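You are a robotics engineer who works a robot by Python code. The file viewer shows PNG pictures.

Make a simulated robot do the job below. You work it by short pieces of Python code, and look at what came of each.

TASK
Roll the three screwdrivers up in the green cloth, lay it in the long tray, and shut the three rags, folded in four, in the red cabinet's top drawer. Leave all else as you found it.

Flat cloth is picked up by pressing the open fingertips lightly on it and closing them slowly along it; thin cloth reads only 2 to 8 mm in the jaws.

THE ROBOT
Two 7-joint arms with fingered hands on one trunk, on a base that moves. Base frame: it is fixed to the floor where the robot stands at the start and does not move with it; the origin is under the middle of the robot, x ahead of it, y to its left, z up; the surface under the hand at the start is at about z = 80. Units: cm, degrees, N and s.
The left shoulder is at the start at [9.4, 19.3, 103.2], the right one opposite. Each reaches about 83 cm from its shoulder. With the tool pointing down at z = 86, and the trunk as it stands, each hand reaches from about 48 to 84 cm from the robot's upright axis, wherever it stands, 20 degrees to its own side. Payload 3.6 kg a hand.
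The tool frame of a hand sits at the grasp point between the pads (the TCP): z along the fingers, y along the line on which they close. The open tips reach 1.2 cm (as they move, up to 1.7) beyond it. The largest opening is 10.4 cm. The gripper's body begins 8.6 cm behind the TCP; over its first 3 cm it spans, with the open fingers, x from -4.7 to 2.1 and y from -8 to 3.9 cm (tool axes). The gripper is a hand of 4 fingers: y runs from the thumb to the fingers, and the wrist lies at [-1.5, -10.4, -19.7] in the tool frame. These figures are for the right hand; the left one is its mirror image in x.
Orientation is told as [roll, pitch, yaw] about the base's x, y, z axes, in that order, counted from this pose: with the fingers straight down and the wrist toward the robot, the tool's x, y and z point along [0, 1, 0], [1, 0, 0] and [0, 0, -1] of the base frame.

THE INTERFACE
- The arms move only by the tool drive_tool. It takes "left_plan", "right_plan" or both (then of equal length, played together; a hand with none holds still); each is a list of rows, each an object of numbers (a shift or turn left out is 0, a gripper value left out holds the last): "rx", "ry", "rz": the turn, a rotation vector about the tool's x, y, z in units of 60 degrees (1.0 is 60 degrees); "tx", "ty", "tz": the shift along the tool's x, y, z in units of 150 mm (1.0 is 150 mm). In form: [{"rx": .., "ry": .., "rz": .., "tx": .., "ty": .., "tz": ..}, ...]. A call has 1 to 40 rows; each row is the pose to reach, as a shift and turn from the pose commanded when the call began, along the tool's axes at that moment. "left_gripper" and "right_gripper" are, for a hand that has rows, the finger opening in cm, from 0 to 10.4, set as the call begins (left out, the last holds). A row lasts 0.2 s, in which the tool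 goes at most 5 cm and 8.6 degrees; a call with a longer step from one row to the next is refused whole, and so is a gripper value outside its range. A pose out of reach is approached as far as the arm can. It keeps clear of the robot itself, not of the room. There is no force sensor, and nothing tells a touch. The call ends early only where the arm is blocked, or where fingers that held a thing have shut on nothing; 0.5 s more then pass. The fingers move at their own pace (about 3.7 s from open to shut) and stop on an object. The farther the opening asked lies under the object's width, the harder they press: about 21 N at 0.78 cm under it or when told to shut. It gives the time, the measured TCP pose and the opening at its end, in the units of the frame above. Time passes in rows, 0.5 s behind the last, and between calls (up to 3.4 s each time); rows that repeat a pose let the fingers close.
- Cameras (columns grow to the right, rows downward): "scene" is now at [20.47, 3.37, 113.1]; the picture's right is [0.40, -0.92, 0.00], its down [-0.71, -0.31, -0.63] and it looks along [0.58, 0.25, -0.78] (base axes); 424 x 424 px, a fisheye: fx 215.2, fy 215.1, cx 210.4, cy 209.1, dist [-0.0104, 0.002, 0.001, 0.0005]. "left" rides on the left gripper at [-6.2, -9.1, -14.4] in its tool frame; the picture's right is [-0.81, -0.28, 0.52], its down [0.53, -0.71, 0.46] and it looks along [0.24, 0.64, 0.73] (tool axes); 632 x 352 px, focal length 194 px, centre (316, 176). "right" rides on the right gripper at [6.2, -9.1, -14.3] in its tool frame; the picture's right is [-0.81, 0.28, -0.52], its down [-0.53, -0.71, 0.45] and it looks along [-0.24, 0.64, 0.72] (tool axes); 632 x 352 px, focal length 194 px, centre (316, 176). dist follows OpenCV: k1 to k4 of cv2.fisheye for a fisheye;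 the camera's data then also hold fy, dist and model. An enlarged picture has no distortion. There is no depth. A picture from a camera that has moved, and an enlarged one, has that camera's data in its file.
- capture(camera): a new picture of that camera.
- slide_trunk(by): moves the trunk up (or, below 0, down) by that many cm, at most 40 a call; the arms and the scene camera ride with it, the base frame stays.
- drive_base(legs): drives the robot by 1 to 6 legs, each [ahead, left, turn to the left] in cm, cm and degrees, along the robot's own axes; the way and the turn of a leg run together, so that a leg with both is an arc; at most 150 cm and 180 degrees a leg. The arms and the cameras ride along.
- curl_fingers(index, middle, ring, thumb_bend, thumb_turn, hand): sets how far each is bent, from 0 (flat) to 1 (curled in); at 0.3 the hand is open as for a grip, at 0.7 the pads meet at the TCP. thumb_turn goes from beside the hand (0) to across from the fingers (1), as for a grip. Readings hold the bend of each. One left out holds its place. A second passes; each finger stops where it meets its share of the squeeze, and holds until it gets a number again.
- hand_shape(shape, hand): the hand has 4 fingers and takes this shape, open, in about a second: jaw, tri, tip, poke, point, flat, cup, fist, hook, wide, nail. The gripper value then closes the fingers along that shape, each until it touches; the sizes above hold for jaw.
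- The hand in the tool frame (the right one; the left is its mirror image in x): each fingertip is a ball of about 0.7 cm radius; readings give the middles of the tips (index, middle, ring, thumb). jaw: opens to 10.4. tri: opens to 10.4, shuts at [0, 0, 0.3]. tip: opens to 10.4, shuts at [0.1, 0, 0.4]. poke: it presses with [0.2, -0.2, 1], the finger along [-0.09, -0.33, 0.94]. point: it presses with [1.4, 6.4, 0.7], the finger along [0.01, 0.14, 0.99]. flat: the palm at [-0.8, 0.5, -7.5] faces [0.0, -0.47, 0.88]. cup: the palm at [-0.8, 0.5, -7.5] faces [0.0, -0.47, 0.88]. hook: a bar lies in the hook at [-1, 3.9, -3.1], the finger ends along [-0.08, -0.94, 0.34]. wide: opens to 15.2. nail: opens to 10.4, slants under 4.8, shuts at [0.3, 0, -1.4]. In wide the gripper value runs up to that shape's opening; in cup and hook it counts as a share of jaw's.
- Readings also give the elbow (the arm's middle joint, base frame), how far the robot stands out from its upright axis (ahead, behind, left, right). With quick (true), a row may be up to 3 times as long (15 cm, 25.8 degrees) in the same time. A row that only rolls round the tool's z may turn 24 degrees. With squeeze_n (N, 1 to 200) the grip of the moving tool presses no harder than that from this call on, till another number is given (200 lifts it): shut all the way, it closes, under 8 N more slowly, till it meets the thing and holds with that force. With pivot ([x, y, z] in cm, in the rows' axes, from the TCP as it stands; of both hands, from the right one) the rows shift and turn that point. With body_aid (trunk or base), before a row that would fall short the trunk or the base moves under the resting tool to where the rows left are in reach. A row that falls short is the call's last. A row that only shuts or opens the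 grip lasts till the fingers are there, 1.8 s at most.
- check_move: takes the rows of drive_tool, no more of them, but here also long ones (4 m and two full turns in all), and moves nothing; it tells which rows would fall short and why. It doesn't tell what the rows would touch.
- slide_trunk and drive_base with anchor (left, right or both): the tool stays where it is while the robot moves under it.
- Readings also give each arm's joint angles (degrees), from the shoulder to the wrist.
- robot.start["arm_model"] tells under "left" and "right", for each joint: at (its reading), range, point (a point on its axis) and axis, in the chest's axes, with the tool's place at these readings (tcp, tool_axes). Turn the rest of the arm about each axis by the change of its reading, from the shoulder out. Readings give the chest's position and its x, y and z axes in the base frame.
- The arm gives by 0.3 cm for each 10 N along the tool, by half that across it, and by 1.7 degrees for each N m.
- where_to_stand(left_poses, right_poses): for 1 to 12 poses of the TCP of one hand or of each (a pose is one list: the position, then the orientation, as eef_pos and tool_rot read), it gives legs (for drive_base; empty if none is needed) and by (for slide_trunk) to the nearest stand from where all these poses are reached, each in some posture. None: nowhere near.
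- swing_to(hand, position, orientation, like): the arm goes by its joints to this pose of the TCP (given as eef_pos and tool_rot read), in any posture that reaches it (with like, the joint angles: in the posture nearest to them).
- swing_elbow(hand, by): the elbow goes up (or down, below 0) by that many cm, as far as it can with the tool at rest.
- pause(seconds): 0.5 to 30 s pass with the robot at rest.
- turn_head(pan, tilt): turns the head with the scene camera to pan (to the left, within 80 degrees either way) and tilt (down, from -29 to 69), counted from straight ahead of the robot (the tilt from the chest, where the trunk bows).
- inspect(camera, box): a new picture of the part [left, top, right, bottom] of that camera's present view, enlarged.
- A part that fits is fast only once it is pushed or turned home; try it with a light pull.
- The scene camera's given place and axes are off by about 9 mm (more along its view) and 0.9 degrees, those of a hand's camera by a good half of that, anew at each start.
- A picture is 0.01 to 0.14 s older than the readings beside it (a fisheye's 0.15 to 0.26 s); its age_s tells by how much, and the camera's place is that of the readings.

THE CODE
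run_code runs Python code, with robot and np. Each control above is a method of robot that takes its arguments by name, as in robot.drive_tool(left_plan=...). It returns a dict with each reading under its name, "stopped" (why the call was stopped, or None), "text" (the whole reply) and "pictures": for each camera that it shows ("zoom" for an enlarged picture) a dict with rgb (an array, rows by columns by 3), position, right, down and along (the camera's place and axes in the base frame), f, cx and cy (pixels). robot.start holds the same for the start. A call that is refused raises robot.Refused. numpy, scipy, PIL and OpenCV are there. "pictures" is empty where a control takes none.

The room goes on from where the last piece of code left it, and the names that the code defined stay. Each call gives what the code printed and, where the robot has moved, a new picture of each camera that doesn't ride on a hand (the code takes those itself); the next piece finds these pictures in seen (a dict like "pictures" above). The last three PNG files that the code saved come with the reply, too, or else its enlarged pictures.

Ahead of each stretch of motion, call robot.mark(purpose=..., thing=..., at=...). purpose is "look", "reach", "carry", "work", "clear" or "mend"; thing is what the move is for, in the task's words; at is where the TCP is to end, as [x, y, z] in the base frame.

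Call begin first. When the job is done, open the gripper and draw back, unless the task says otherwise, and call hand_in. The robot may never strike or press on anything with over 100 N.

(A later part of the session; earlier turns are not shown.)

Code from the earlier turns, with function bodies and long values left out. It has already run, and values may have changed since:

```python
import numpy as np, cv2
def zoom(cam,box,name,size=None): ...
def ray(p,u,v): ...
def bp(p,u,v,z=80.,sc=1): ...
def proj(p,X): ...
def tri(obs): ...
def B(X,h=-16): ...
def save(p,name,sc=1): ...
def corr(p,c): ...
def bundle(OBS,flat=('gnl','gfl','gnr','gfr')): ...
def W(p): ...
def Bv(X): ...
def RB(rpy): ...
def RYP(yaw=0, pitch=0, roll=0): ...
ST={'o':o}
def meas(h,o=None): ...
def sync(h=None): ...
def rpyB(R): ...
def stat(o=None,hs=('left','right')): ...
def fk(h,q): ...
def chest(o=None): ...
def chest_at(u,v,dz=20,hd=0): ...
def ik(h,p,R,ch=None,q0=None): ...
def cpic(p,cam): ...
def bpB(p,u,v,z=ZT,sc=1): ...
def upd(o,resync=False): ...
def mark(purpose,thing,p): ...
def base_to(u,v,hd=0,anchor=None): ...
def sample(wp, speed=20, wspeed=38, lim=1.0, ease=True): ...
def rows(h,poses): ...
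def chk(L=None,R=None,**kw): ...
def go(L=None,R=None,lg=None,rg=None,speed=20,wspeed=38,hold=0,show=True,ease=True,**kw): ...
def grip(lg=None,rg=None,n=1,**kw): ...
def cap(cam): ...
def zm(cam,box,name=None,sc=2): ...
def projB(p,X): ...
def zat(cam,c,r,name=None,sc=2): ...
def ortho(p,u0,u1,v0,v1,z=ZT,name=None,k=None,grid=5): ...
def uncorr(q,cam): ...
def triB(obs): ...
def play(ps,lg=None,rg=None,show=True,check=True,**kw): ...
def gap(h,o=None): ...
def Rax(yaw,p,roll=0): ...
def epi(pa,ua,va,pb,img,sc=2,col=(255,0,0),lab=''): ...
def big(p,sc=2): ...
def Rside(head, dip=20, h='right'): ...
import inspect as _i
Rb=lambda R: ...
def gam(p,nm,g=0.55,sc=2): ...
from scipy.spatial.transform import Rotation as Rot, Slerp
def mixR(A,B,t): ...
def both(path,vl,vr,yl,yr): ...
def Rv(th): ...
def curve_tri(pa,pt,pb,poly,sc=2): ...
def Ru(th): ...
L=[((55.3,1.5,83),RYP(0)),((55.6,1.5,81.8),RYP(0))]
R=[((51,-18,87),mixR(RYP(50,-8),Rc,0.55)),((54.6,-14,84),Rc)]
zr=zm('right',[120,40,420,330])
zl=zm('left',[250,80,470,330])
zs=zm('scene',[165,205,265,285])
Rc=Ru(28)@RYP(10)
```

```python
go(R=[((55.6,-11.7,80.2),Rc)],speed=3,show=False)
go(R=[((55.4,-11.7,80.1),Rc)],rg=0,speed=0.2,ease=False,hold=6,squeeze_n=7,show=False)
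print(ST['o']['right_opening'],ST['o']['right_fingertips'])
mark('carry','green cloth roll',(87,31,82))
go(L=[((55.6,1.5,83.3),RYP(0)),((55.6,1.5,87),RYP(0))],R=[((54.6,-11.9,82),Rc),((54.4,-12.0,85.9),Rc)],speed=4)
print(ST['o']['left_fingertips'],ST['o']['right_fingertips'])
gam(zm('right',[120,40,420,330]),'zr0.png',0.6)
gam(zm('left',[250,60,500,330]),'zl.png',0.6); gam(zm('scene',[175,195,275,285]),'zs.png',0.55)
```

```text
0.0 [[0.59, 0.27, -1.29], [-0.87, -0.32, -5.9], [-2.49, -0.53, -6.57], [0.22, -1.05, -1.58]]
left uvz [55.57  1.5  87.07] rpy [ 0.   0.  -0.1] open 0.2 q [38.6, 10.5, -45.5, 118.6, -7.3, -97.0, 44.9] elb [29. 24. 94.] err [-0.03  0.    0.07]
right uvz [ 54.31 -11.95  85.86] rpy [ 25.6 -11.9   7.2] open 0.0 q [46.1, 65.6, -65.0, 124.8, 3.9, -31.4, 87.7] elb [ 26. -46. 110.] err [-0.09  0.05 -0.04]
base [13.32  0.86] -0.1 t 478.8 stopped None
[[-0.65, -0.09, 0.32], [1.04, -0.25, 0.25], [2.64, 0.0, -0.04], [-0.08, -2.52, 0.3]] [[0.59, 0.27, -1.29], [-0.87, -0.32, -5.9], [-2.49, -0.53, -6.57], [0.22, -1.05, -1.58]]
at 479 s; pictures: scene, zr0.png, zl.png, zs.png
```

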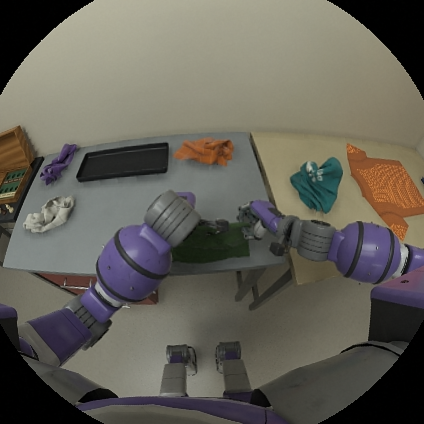

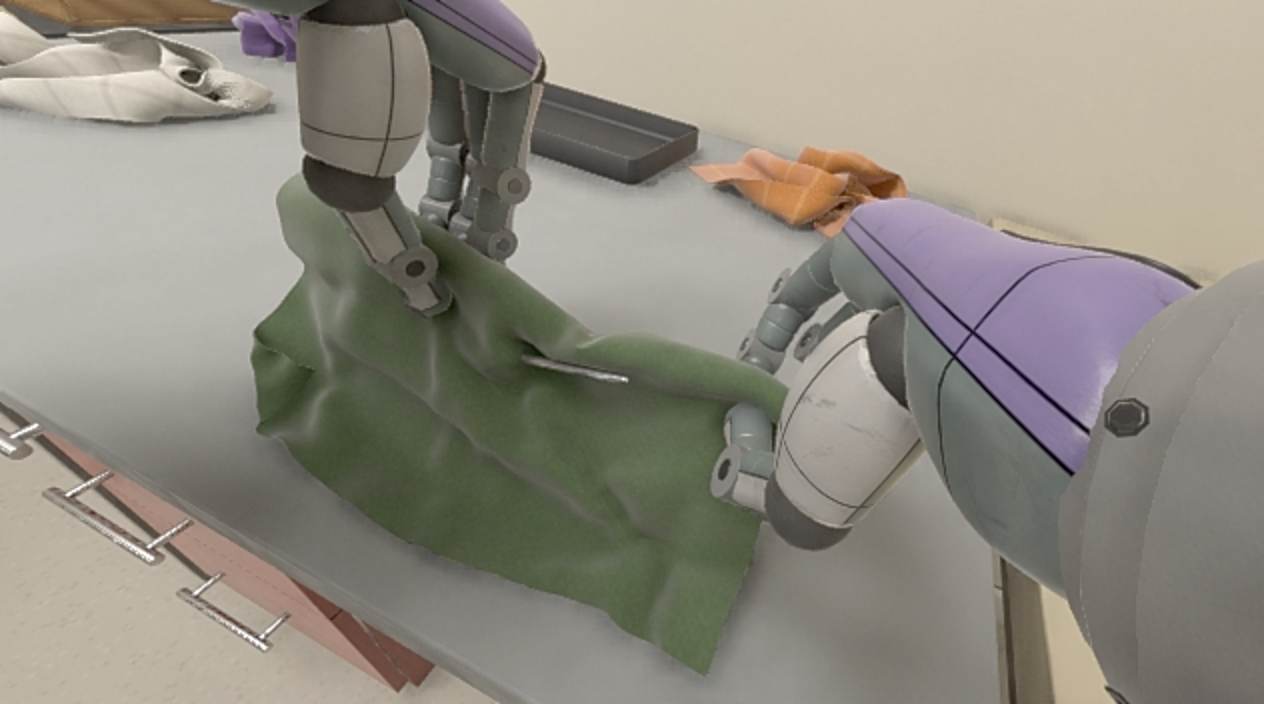

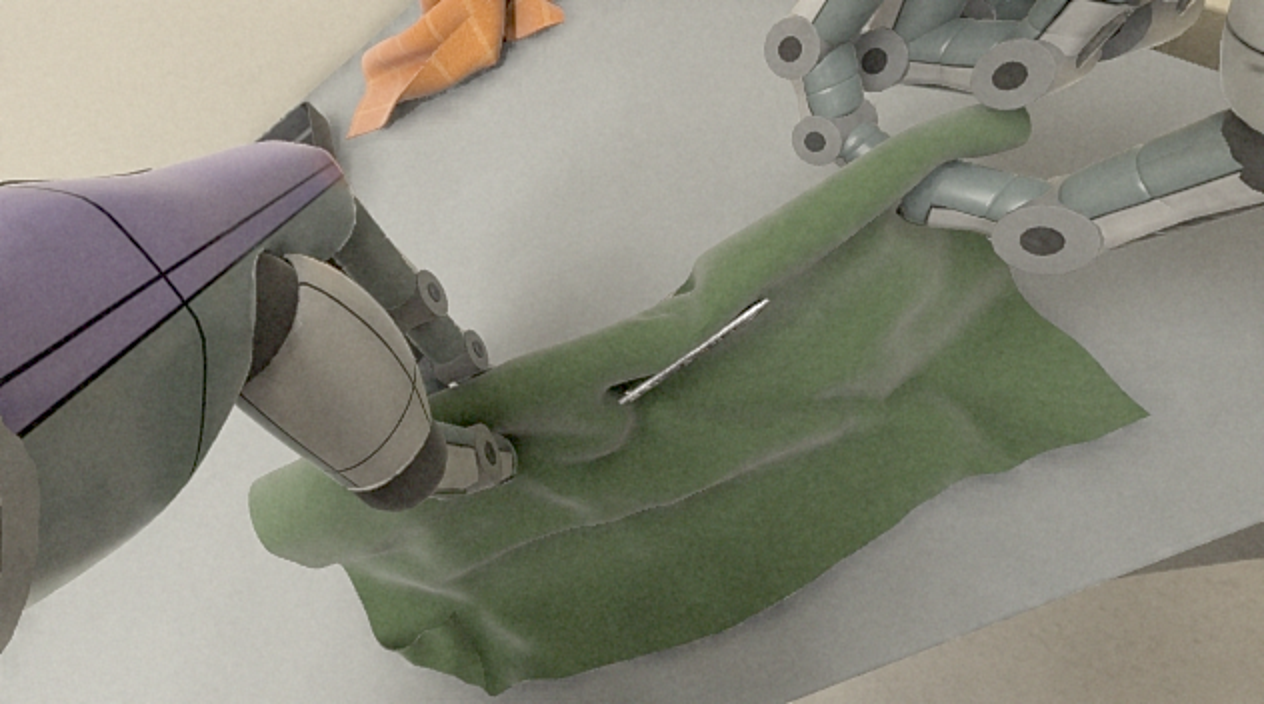

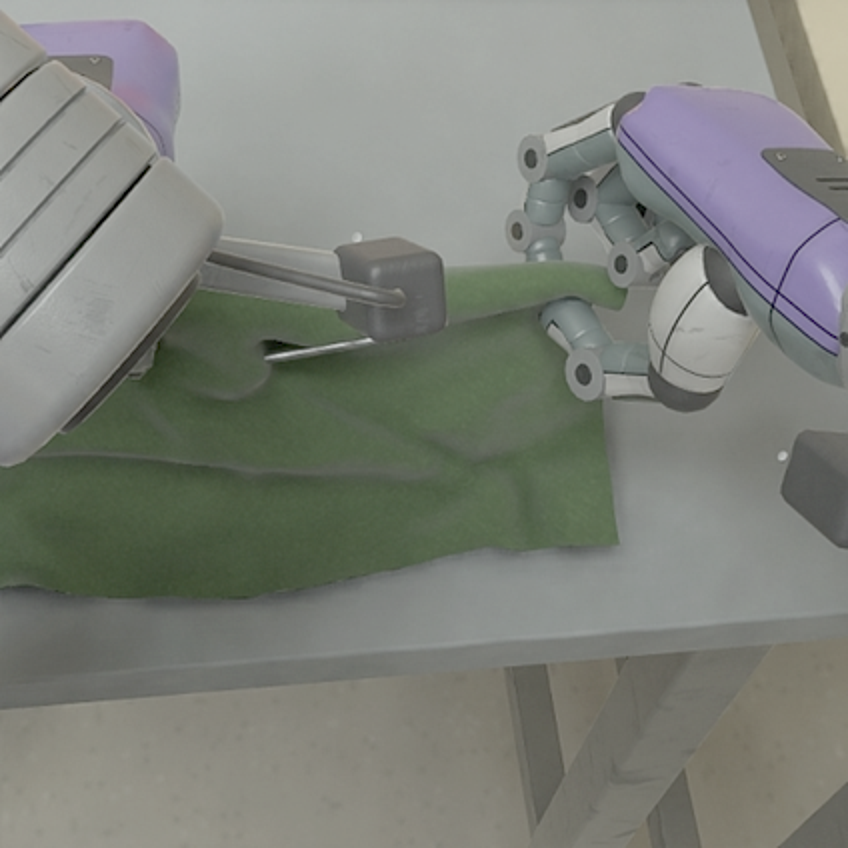

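```python
zr=zm('right',[120,40,420,330]); zl=zm('left',[250,60,500,330]); zs=zm('scene',[175,195,275,285])
print('base',triB([(zr,523,358,2),(zl,622,402,2),(zs,267,360,2)]),'tip',triB([(zr,628,379,2),(zl,768,300,2)]))
print('tail corner',triB([(zs,619,545,2),(zl,1149,413,2),(zr,708,674,2)]))
print('left end',triB([(zr,280,200,2),(zl,252,510,2)]))
print(upd(robot.pause(seconds=0.5))['left_fingertips'] if False else '')
gam(zm('right',[170,120,330,250]),'zr.png',0.6); gam(zm('left',[290,120,440,260]),'zl.png',0.6)
```

```text
base (array([53.  , -2.8 , 85.36]), [0.09, 0.17, 0.1]) tip (array([52.76, -7.87, 87.07]), [0.1, 0.1])
tail corner (array([ 47.65, -14.26,  80.93]), [0.17, 0.19, 0.05])
left end (array([54.69, 11.22, 87.56]), [0.74, 0.74])
at 479 s; pictures: zr.png, zl.png
```

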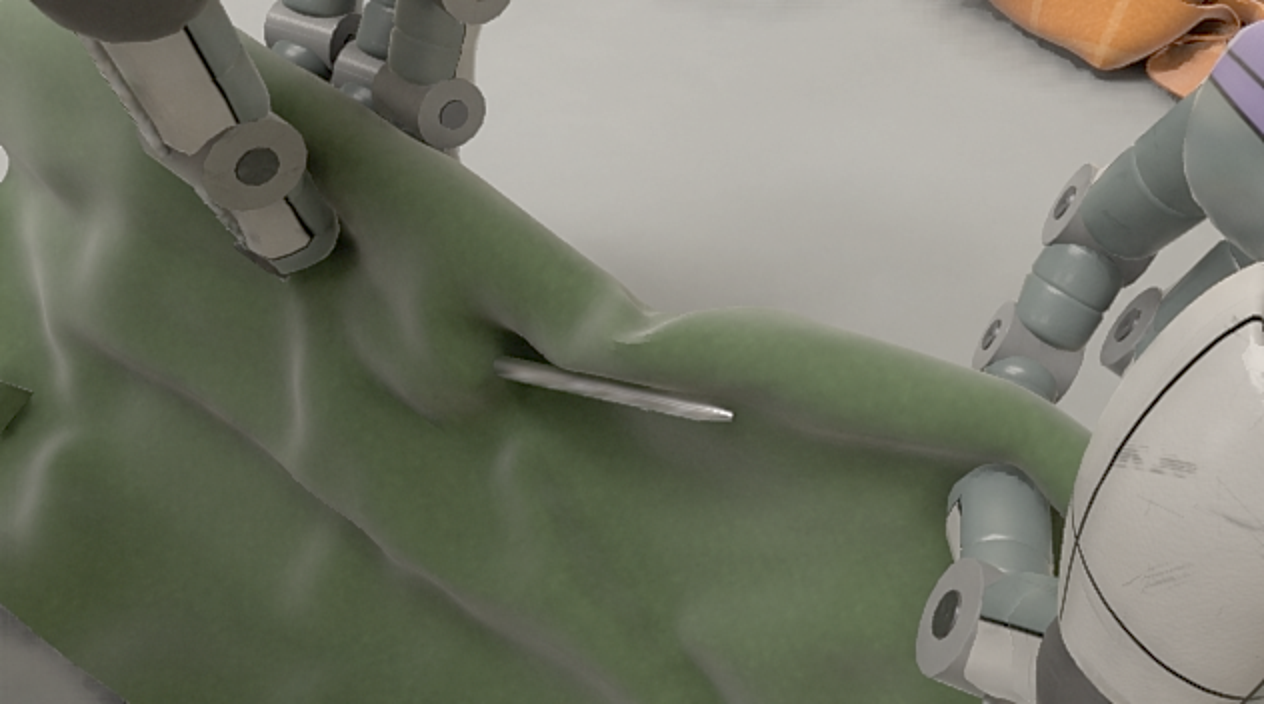

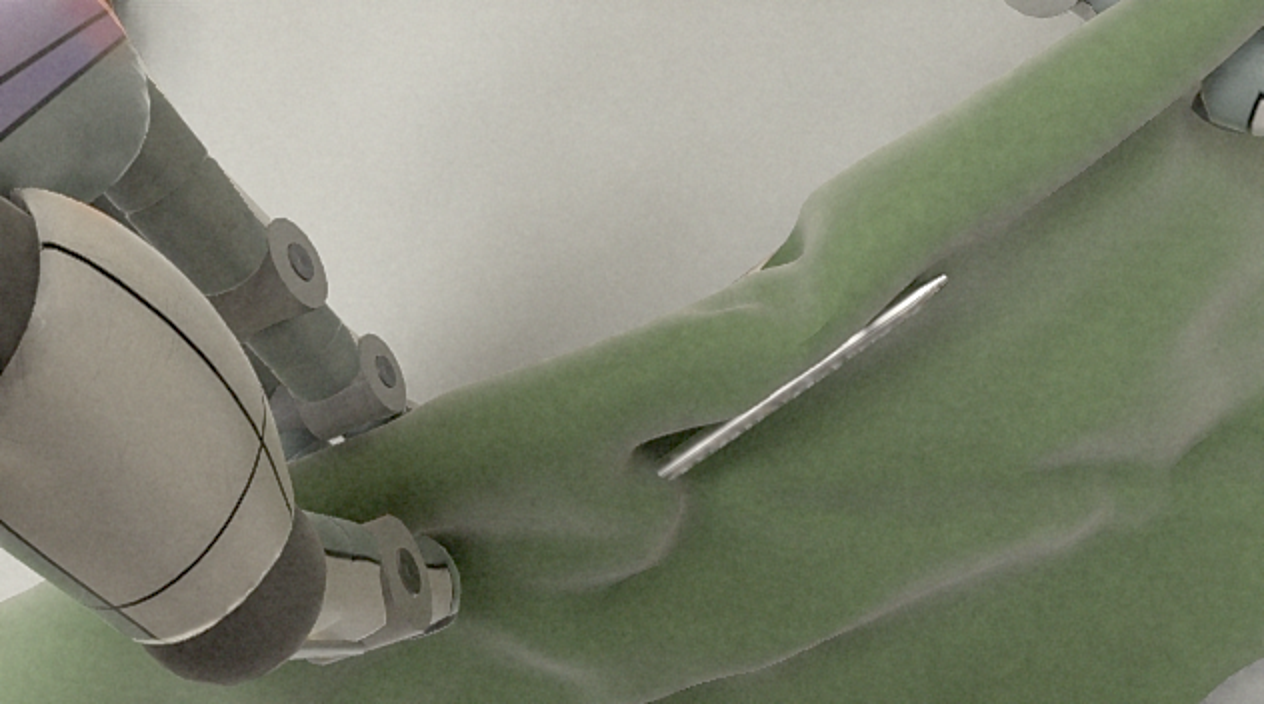

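```python
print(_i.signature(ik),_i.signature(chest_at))
print(chest_at(13.32,0.86,0,0)); print(ST['o']['chest position'],ST['o']['chest axes'])
print(ik('left',(55.6,1.5,87),RYP(0),chest_at(13.32,0.86,0,0)))
```

```text
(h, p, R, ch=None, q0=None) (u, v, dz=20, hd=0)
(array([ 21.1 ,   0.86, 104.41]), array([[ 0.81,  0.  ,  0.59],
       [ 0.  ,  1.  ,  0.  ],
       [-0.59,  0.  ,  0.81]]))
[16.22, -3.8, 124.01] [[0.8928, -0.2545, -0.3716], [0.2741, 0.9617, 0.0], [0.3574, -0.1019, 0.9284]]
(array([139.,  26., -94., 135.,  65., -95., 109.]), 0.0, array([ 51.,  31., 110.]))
at 479 s; pictures: none, as the robot has not moved
```

```python
qL=np.array(ST['o']['left_joint angles'],float); qR=np.array(ST['o']['right_joint angles'],float)
for (bu,bv,dz) in [(21,18,20),(21,18,10),(21,18,5),(22,15,10)]:
    ch=chest_at(bu,bv,dz,0); print('base',bu,bv,dz)
    for u,z,pt in [(93,89,-15),(93,89,-25),(88,82,-15),(88,82,0)]:
        a=ik('left',(u,31,z),Rv(pt)@RYP(0),ch,qL); b=ik('right',(u-1,17.5,z-1),Rv(pt)@Rc,ch,qR)
        print(u,z,pt,'L',a[0],round(a[1],2),'R',b[0],round(b[1],2))
print(np.round(Rv(-15)@RYP(0)-RYP(0,-15),2))
```

```text
base 21 18 20
93 89 -15 L [ 71.  16. -40.  61.  17. -48.  33.] 0.0 R [ 75.  16. -63.  56.  28. -19.  47.] 0.0
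93 89 -25 L [ 66.  19. -42.  67.   9. -38.  44.] 0.0 R [ 70.  15. -59.  59.  -2. -15.  63.] 0.0
88 82 -15 L [ 60.  19. -42.  68.  10. -44.  41.] 0.0 R [ 64.  17. -59.  61.   8. -16.  59.] 0.0
88 82 0 L [ 70.  14. -43.  56.  21. -57.  30.] 0.0 R [ 72.  17. -67.  54.  49. -21.  37.] 0.0
base 21 18 10
93 89 -15 L [ 77.  15. -27.  78.  15. -68.  26.] 0.0 R [ 85.  23. -58.  78.  28. -37.  49.] 0.0
93 89 -25 L [ 71.  17. -27.  84.  11. -58.  31.] 0.0 R [ 80.  23. -57.  81.  12. -32.  54.] 0.0
88 82 -15 L [ 65.  19. -29.  88.  11. -64.  32.] 0.0 R [ 72.  25. -56.  85.  15. -35.  55.] 0.0
88 82 0 L [ 75.  14. -30.  77.  17. -78.  25.] 0.0 R [ 79.  25. -58.  79.  39. -40.  48.] 0.0
base 21 18 5
93 89 -15 L [ 82.  11. -20.  83.  13. -77.  21.] 0.0 R [ 92.  25. -57.  85.  31. -44.  50.] 0.0
93 89 -25 L [ 76.  13. -20.  90.  11. -67.  25.] 0.0 R [ 87.  25. -55.  88.  17. -40.  52.] 0.0
88 82 -15 L [ 70.  17. -25.  95.  12. -73.  28.] 0.0 R [ 78.  27. -55.  94.  19. -43.  55.] 0.0
88 82 0 L [ 79.  12. -24.  83.  14. -87.  22.] 0.0 R [ 86.  28. -58.  87.  40. -47.  52.] 0.0
base 22 15 10
93 89 -15 L [ 74.  17. -23.  82.  17. -69.  22.] 0.0 R [ 85.  20. -61.  79.  23. -39.  55.] 0.0
93 89 -25 L [ 69.  21. -25.  88.  15. -58.  29.] 0.0 R [ 81.  20. -59.  82.   7. -35.  59.] 0.0
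88 82 -15 L [ 63.  23. -28.  92.  15. -64.  30.] 0.0 R [ 72.  22. -58.  86.  10. -37.  60.] 0.0
88 82 0 L [ 72.  18. -28.  81.  19. -78.  23.] 0.0 R [ 80.  22. -61.  81.  34. -42.  54.] 0.0
[[ 0.01  0.   -0.01]
 [-0.    0.01 -0.07]
 [-0.07 -0.01  0.  ]]
at 479 s; pictures: none, as the robot has not moved
```

```python
Rc_old=Rc.copy()
Ru=lambda th: Rot.from_rotvec([np.radians(th),0,0]).as_matrix()
Rv=lambda th: Rot.from_rotvec([0,np.radians(th),0]).as_matrix()
Rc=Ru(26)@RYP(8)
mark('carry','green cloth roll',(87,31,82))
go(L=[((58,1.5,92.8),RYP(0,-5))],R=[((56.6,-12,91.7),Rv(-5)@Rc)],speed=6,show=False)
base_to(21,18)
print(ST['o']['left_fingertips'],ST['o']['right_fingertips'])
gam(zm('right',[120,40,420,330]),'zr0.png',0.6)
gam(zm('left',[200,60,500,350]),'zl.png',0.6); gam(zm('scene',[130,150,290,290]),'zs.png',0.55)
```

```text
[[-0.65, -0.09, 0.32], [1.04, -0.25, 0.25], [2.64, 0.0, -0.04], [-0.08, -2.52, 0.3]] [[0.59, 0.27, -1.29], [-0.87, -0.32, -5.9], [-2.49, -0.53, -6.57], [0.22, -1.05, -1.58]]
at 484 s; pictures: scene, zr0.png, zl.png, zs.png
```

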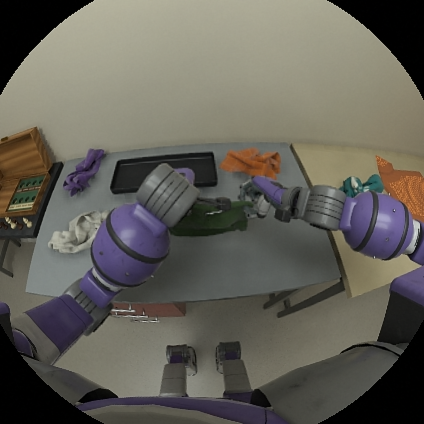

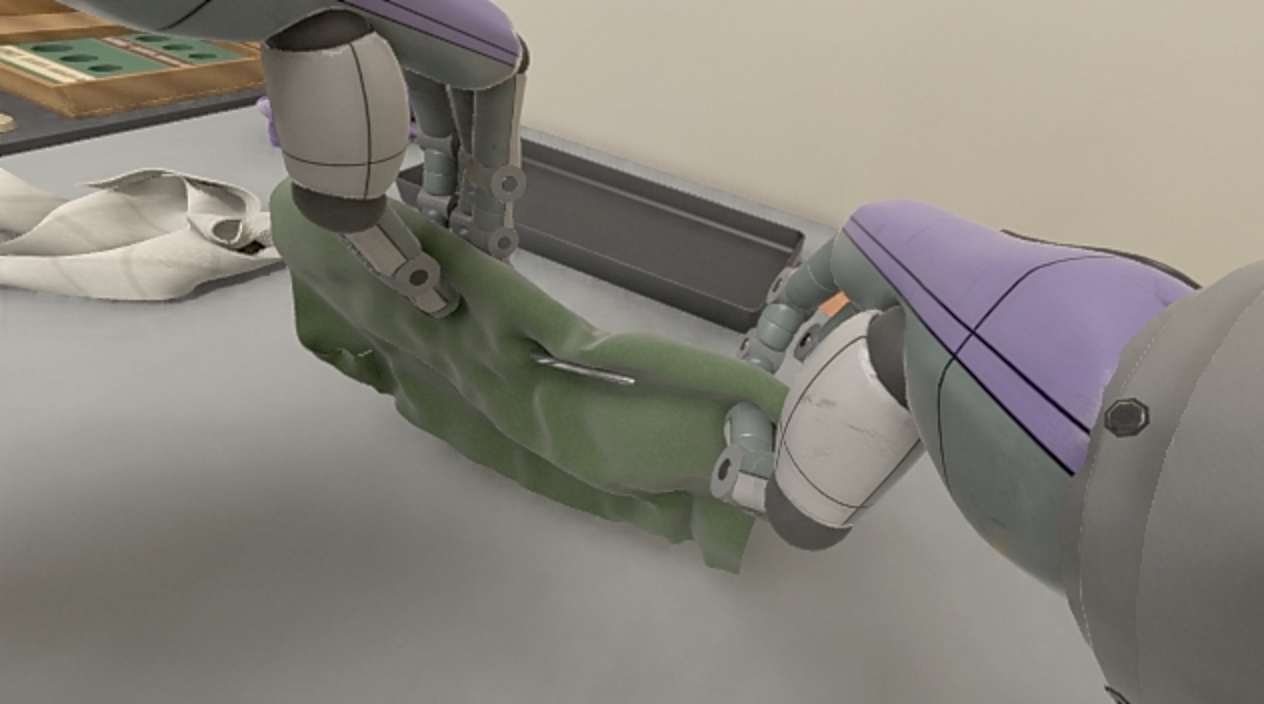

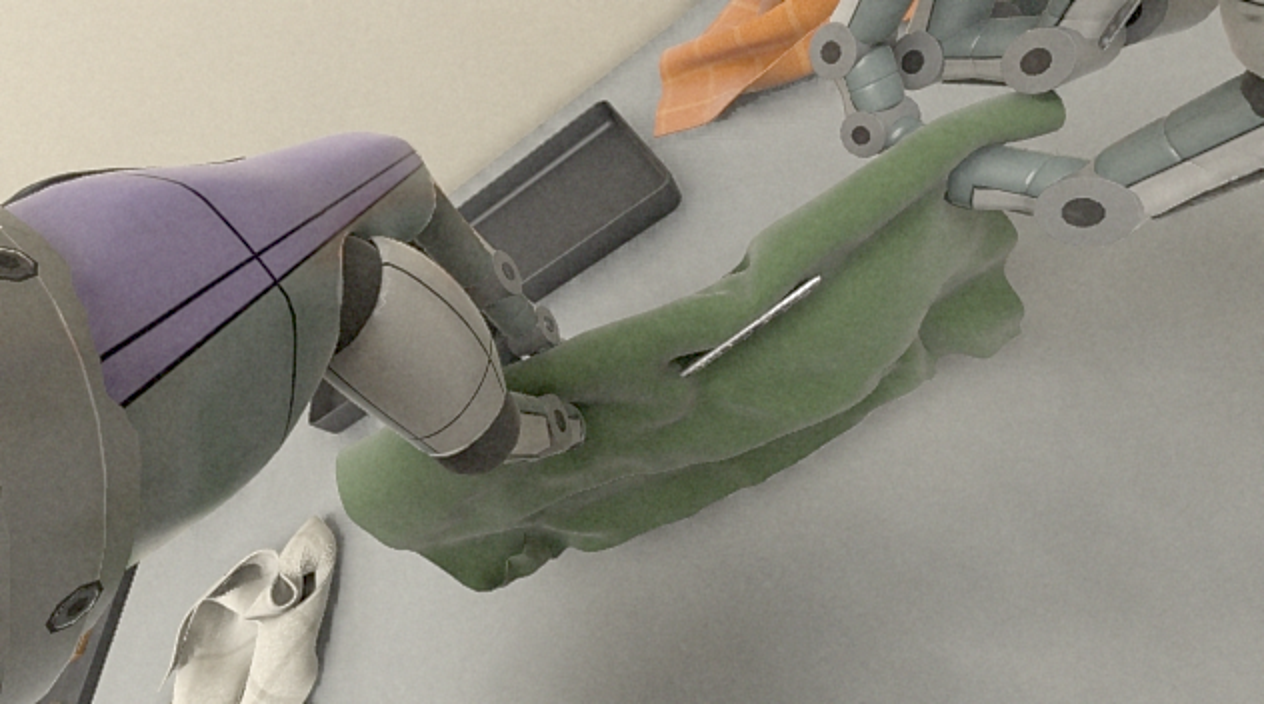

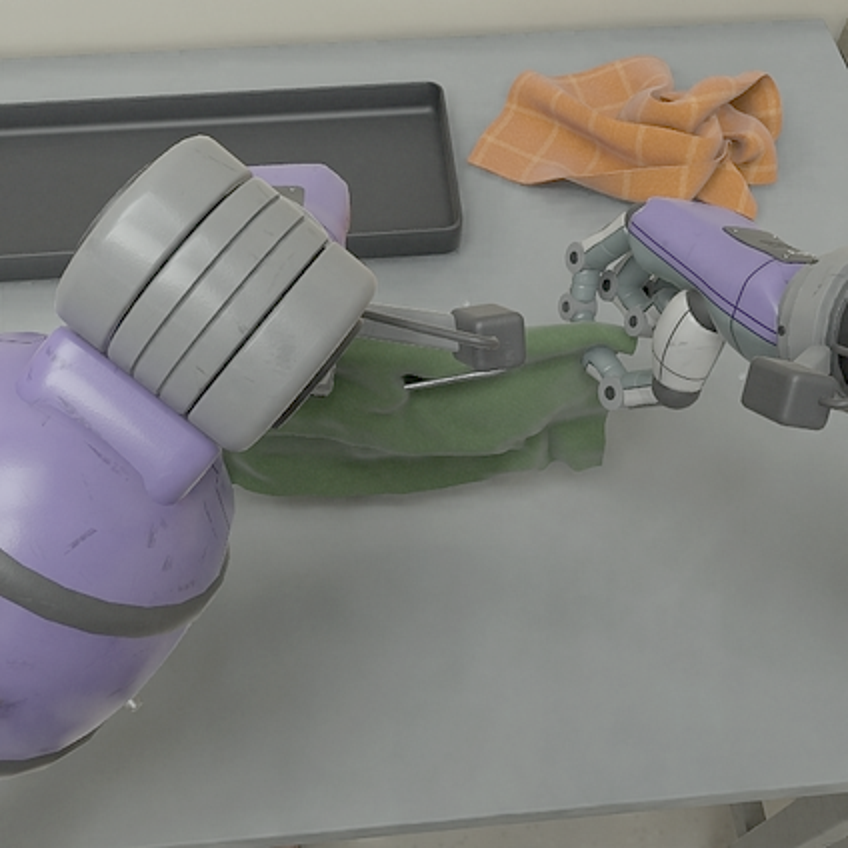

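```python
zr=zm('right',[120,40,420,330]); zl=zm('left',[200,60,500,350]); zs=zm('scene',[130,150,290,290])
stat()
print('corner',triB([(zr,738,573,2),(zs,603,465,2),(zl,1023,322,2)]))
low=[(400,412),(450,450),(500,478),(560,503),(620,522),(690,542)]
for pt in [(300,497),(400,492),(500,475)]: print('edge',curve_tri(zs,pt,zr,low))
print('base',triB([(zr,533,358,2),(zl,682,376,2),(zs,405,388,2)]),'tip',triB([(zr,635,381,2),(zl,820,279,2)]))
ps=cap('scene'); ortho(ps,70,106,0,56,83,'o.png')
```

```text
left uvz [65.67 18.64 92.83] rpy [-0.1 -4.9 -0.2] open 0.2 q [44.8, 8.8, -44.3, 121.8, -7.1, -101.9, 42.9] elb [40. 40. 95.] err [0. 0. 0.]
right uvz [64.16  5.24 91.7 ] rpy [25.4 -8.7  7.1] open 0.0 q [60.1, 67.9, -66.7, 128.8, 25.9, -38.3, 77.7] elb [ 36. -29. 113.] err [0. 0. 0.]
base [20.85 17.93] -0.1 t 483.5 stopped None
corner (array([62.03,  3.23, 83.98]), [0.12, 0.26, 0.36])
edge (array([61.51, 20.54, 83.13]), 0.01)
edge (array([60.81, 14.96, 84.28]), 0.0)
edge (array([61.23,  9.4 , 84.7 ]), 0.0)
base (array([63.35, 14.39, 90.79]), [0.09, 0.13, 0.08]) tip (array([62.91,  9.23, 92.68]), [0.05, 0.05])
at 484 s; pictures: o.png
```

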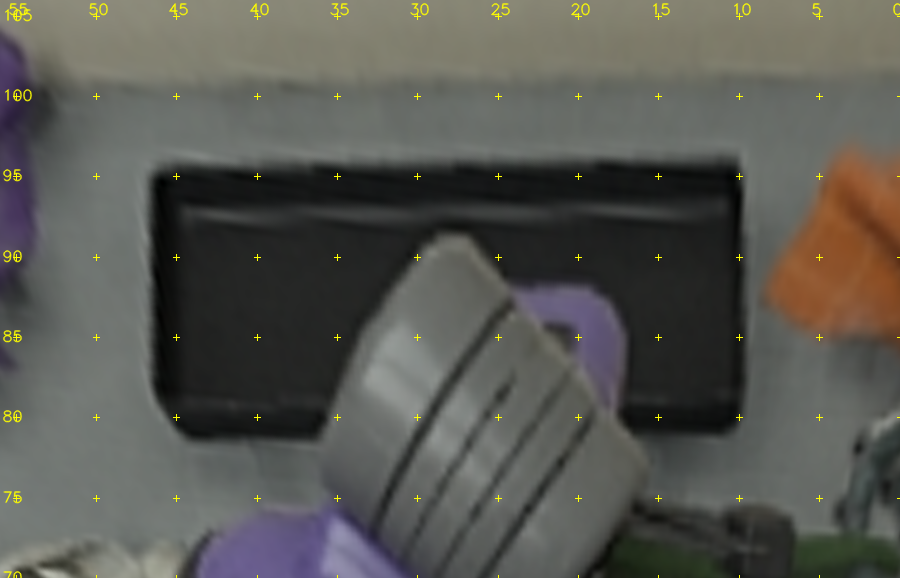

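```python
def two(path,dv=-13.4,du=-1.3,dz=-1.2):
    L=[((u,v,z),RYP(0,p))+tuple(s) for (u,v,z,p,*s) in path]
    R=[((u+du,v+dv,z+dz),Rv(p)@Rc)+tuple(s) for (u,v,z,p,*s) in path]
    return L,R
L,R=two([(80,28,94,-14),(92,31,94,-22),(95.5,31,92.8,-26,8),(95.3,31,90.3,-26,6),(92.8,31,88.6,-26,6),(90.3,31,87.2,-24,6)])
go(L=L,R=R,speed=13)
print(ST['o']['left_fingertips'],ST['o']['right_fingertips'])
zr=zm('right',[120,40,420,330]); zl=zm('left',[200,60,500,350]); zs=zm('scene',[110,115,230,215])
gam(zr,'zr.png',0.55); gam(zl,'zl.png',0.55); gam(zs,'zs.png',0.55)
```

```text
left uvz [90.3  30.97 87.24] rpy [  0.2 -24.2  -0.2] open 0.2 q [57.4, 14.3, -32.4, 72.7, -3.7, -43.7, 37.5] elb [ 46.  44. 100.] err [ 0.   -0.03  0.04]
right uvz [88.99 17.57 85.97] rpy [ 22.5 -27.2   8. ] open 0.0 q [67.9, 18.4, -60.1, 62.7, 16.6, -16.2, 55.4] elb [ 49.  -9. 103.] err [-0.01 -0.03 -0.03]
base [20.85 17.95] -0.1 t 489.0 stopped None
[[-0.65, -0.09, 0.32], [1.04, -0.25, 0.25], [2.64, 0.0, -0.04], [0.02, -2.43, 0.33]] [[0.59, 0.28, -1.44], [-0.87, -0.32, -5.9], [-2.49, -0.53, -6.57], [0.22, -1.05, -1.58]]
at 489 s; pictures: scene, zr.png, zl.png, zs.png
```

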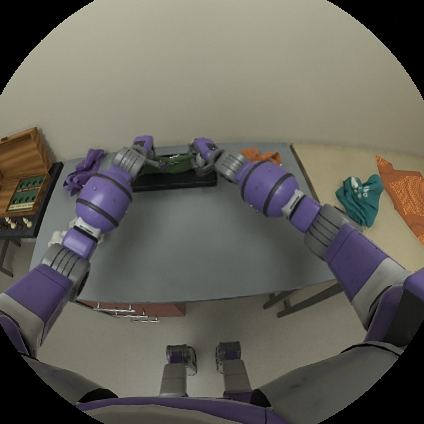

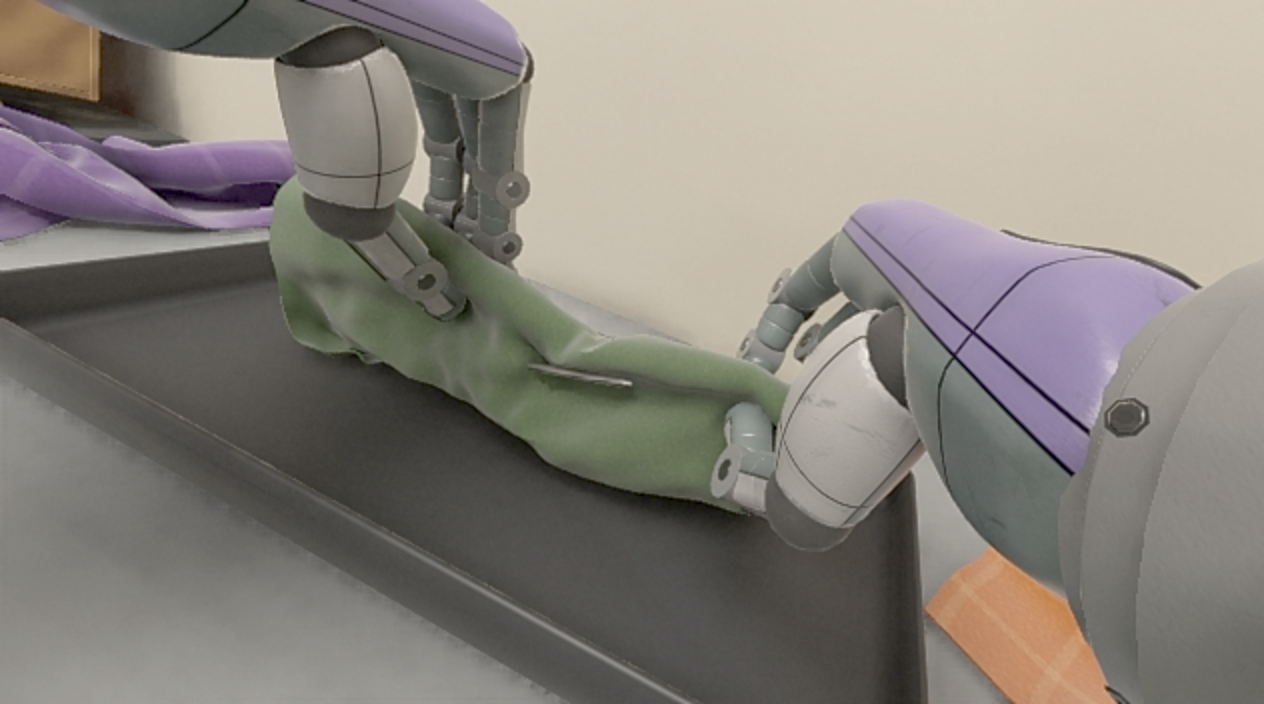

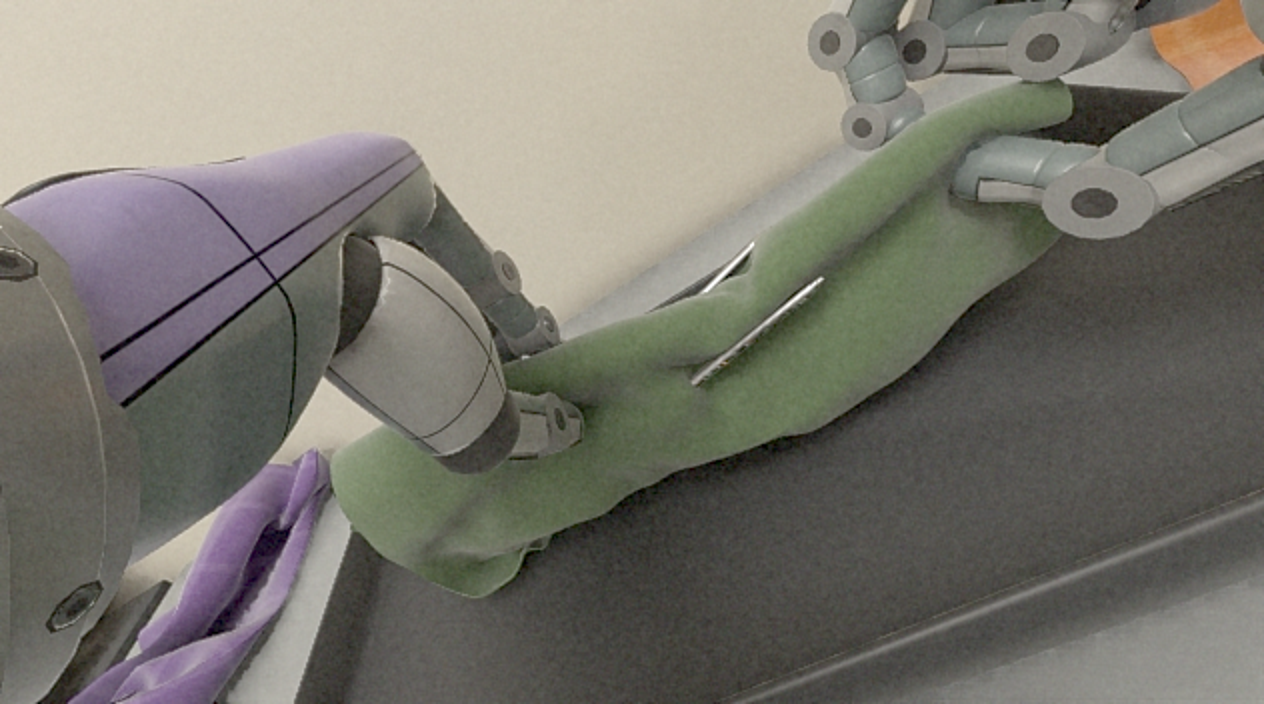

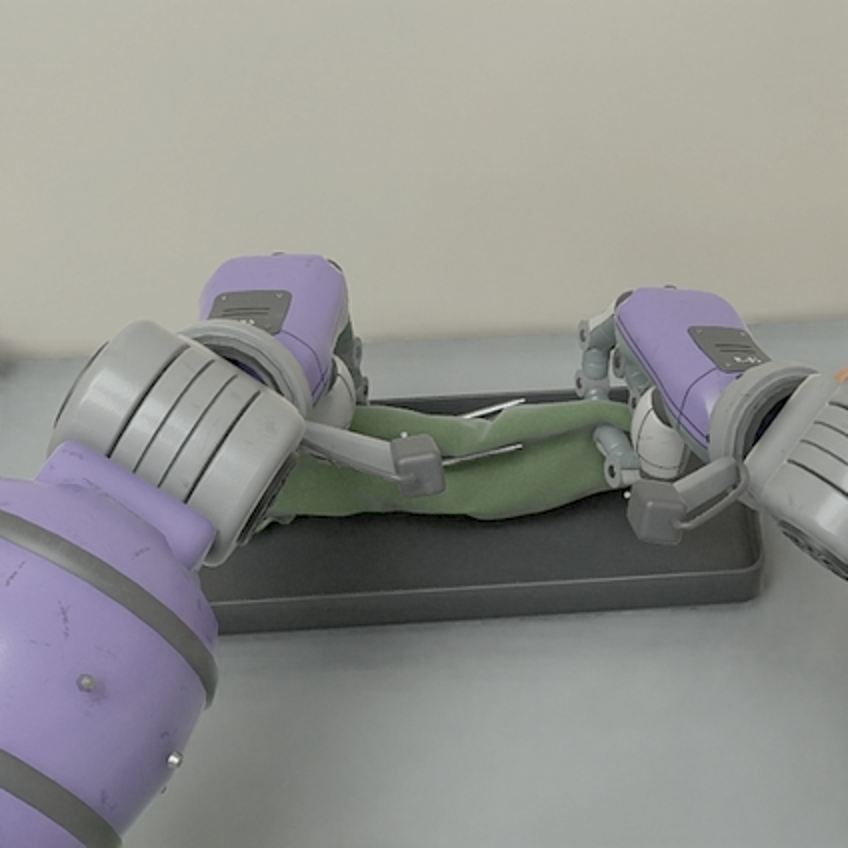

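```python
L,R=two([(89.0,31,85.6,-19),(88.3,31,83.6,-12)])
go(L=L,R=R,speed=3)
print(ST['o']['left_fingertips'],ST['o']['right_fingertips'])
zr=zm('right',[120,40,420,330]); zl=zm('left',[200,60,500,350]); zs=zm('scene',[125,135,225,205])
gam(zr,'zr.png',0.55); gam(zl,'zl.png',0.55); gam(zs,'zs.png',0.55)
```

```text
left uvz [88.32 30.94 83.65] rpy [  0.1 -12.1  -0.2] open 0.2 q [60.1, 13.7, -33.8, 68.0, 6.6, -51.5, 31.6] elb [ 47.  43. 101.] err [ 0.02 -0.06  0.05]
right uvz [86.98 17.57 82.39] rpy [ 24.  -15.2   7.3] open 0.0 q [74.8, 19.6, -73.9, 59.5, 35.2, -19.6, 55.1] elb [ 51.  -9. 106.] err [-0.02 -0.03 -0.01]
base [20.85 17.95] -0.1 t 491.4 stopped None
[[-0.65, -0.09, 0.32], [1.04, -0.25, 0.25], [2.64, 0.0, -0.04], [0.02, -2.43, 0.33]] [[0.59, 0.28, -1.44], [-0.87, -0.32, -5.9], [-2.49, -0.53, -6.57], [0.22, -1.05, -1.58]]
at 492 s; pictures: scene, zr.png, zl.png, zs.png
```

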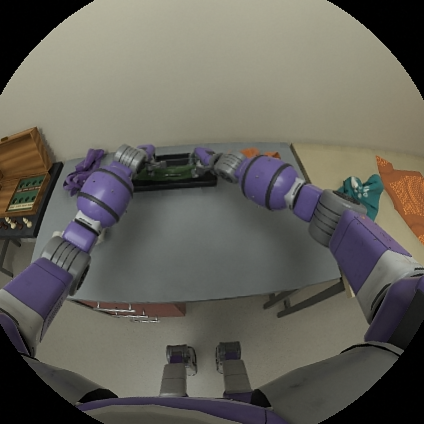

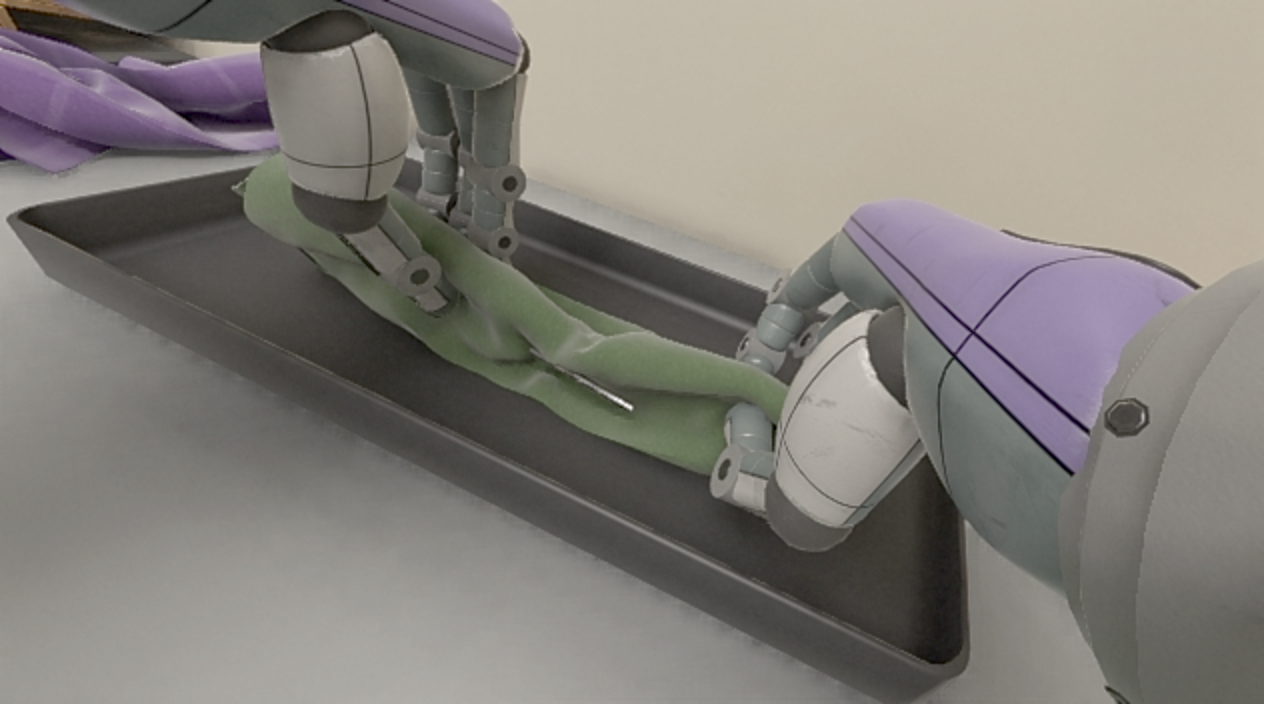

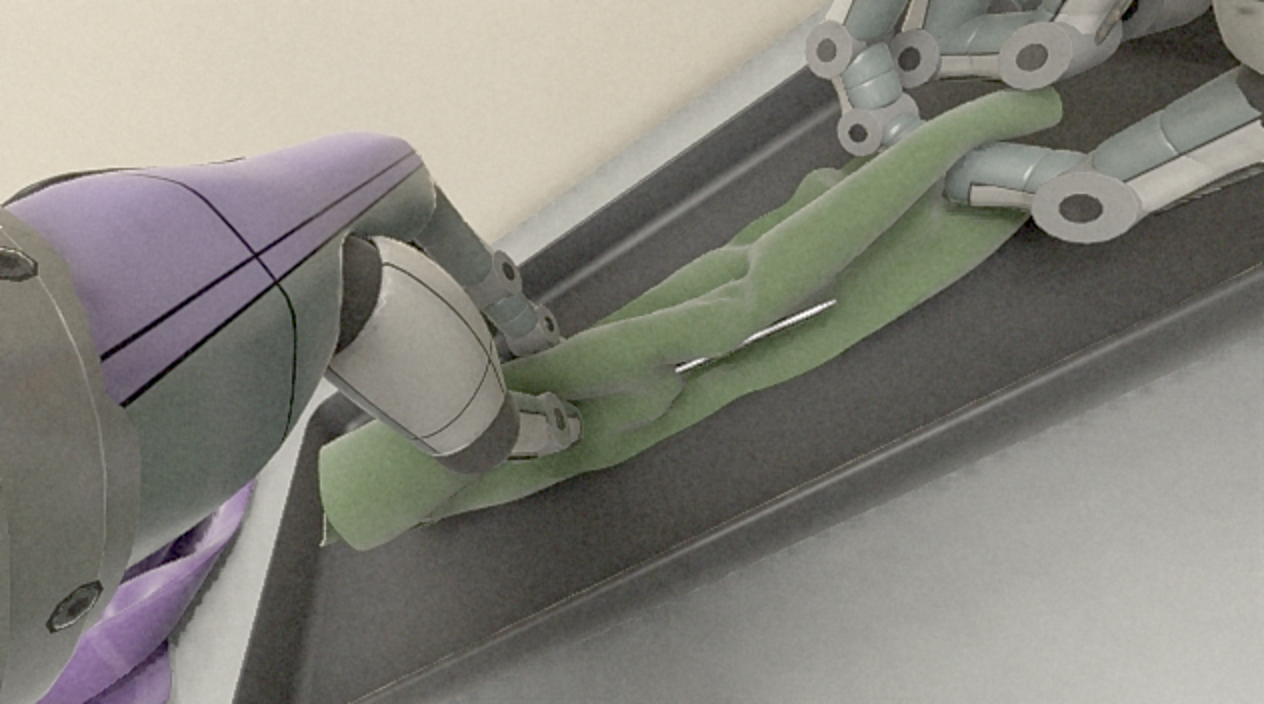

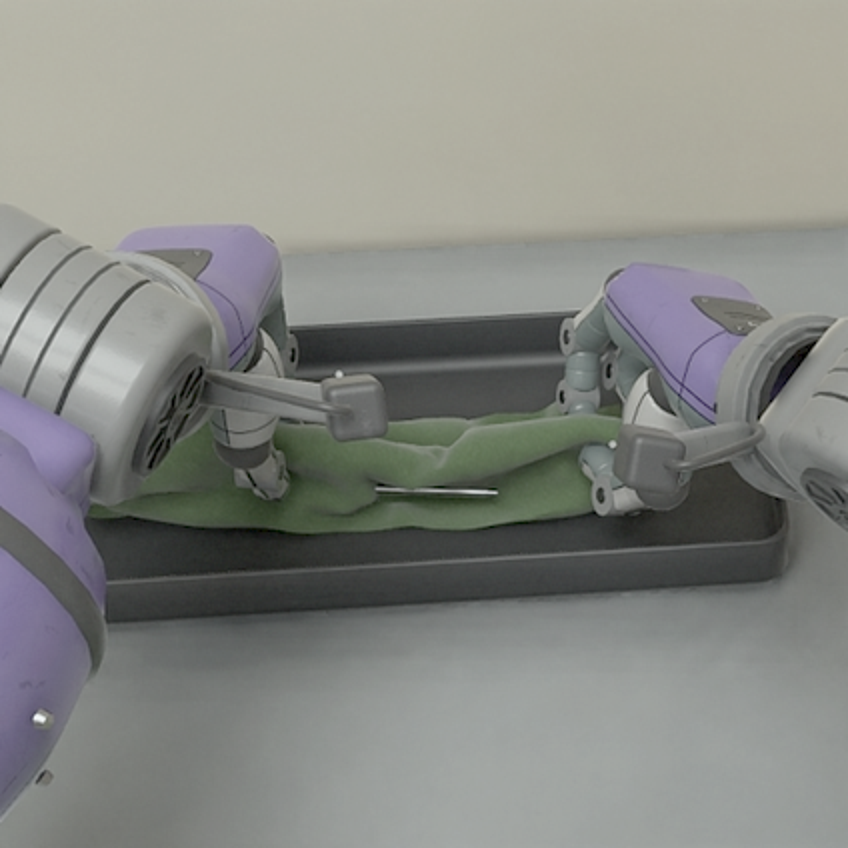

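```python
print('base',triB([(zr,535,355,2),(zl,676,371,2),(zs,376,490,2)]),'tip',triB([(zr,633,408,2),(zl,835,302,2),(zs,497,492,2)]))
print('kink',triB([(zr,585,340,2),(zl,745,285,2),(zs,438,452,2)]))
gam(zm('right',[200,140,330,250]),'zr2.png',0.55); gam(zm('left',[310,100,450,230]),'zl2.png',0.55)
```

```text
base (array([86.5 , 26.84, 81.34]), [0.12, 0.18, 0.16]) tip (array([85.39, 21.52, 82.06]), [0.09, 0.11, 0.14])
kink (array([85.41, 23.62, 84.53]), [0.24, 0.26, 0.24])
at 496 s; pictures: zr2.png, zl2.png
```

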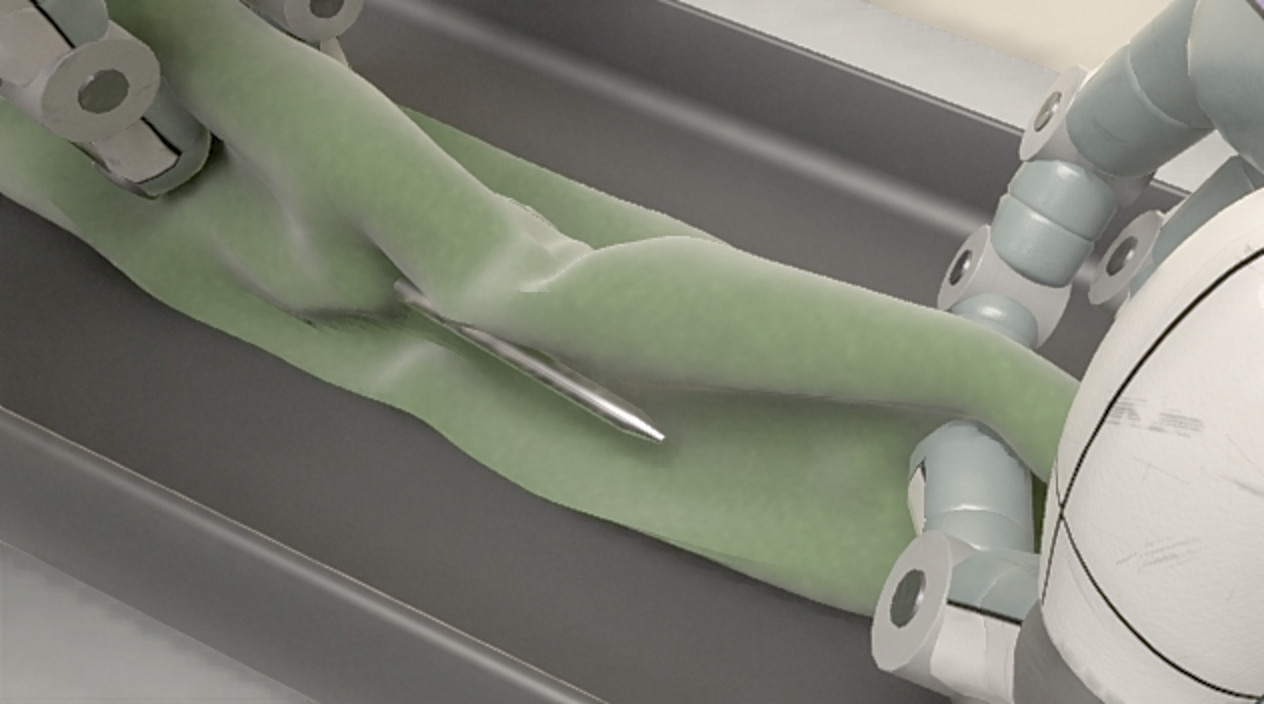

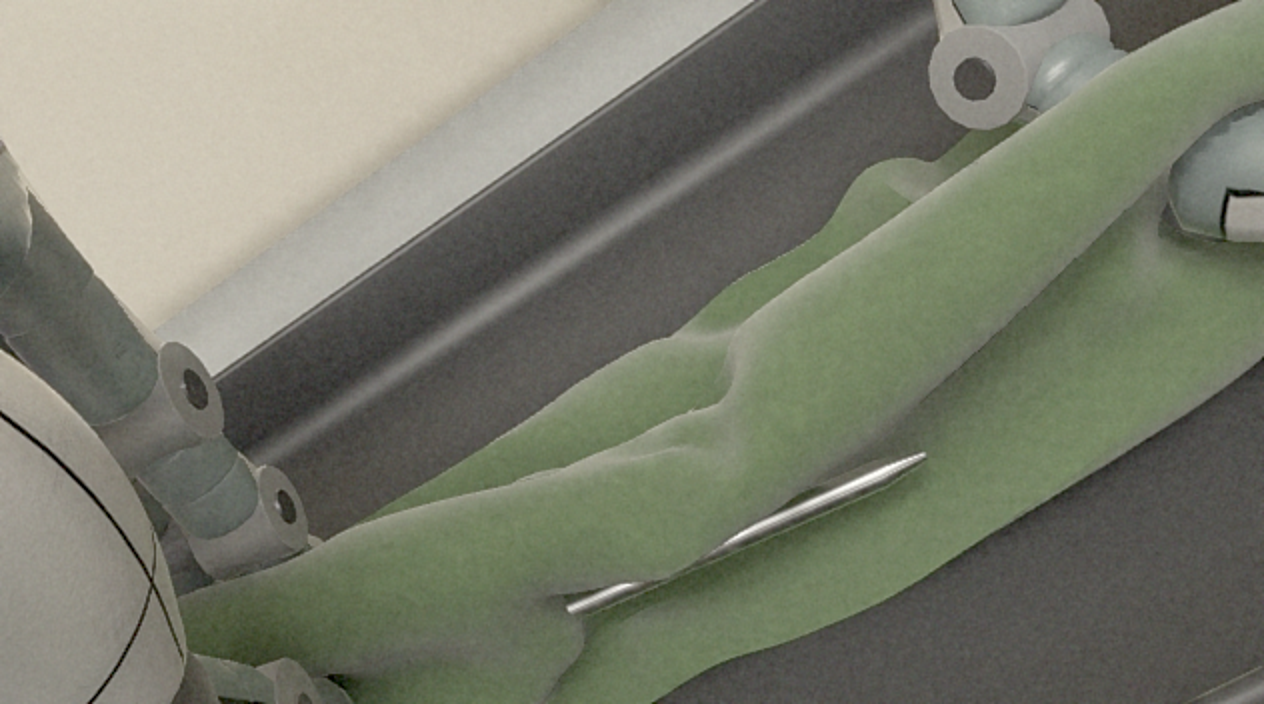

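```python
mark('mend','green cloth roll',(84.4,17.9,83.8))
go(R=[((84.4,17.9,83.8),Rv(-10)@Rc)],speed=2.5)
print(ST['o']['left_fingertips'],ST['o']['right_fingertips'])
zr=zm('right',[120,40,420,330]); zl=zm('left',[250,80,500,330]); zs=zm('scene',[125,135,225,205])
gam(zr,'zr.png',0.55); gam(zl,'zl.png',0.55); gam(zs,'zs.png',0.55)
```

```text
right uvz [84.4  17.85 83.8 ] rpy [ 24.6 -13.5   7.5] open 0.0 q [72.5, 23.7, -70.9, 70.5, 32.0, -26.6, 58.2] elb [ 50. -11. 105.] err [-0.   -0.05  0.  ]
base [20.85 17.95] -0.1 t 498.1 stopped None
[[-0.65, -0.09, 0.32], [1.04, -0.25, 0.25], [2.64, 0.0, -0.04], [0.02, -2.43, 0.33]] [[0.59, 0.33, -1.29], [-0.87, -0.32, -5.9], [-2.49, -0.53, -6.57], [0.22, -1.05, -1.58]]
at 499 s; pictures: scene, zr.png, zl.png, zs.png
```

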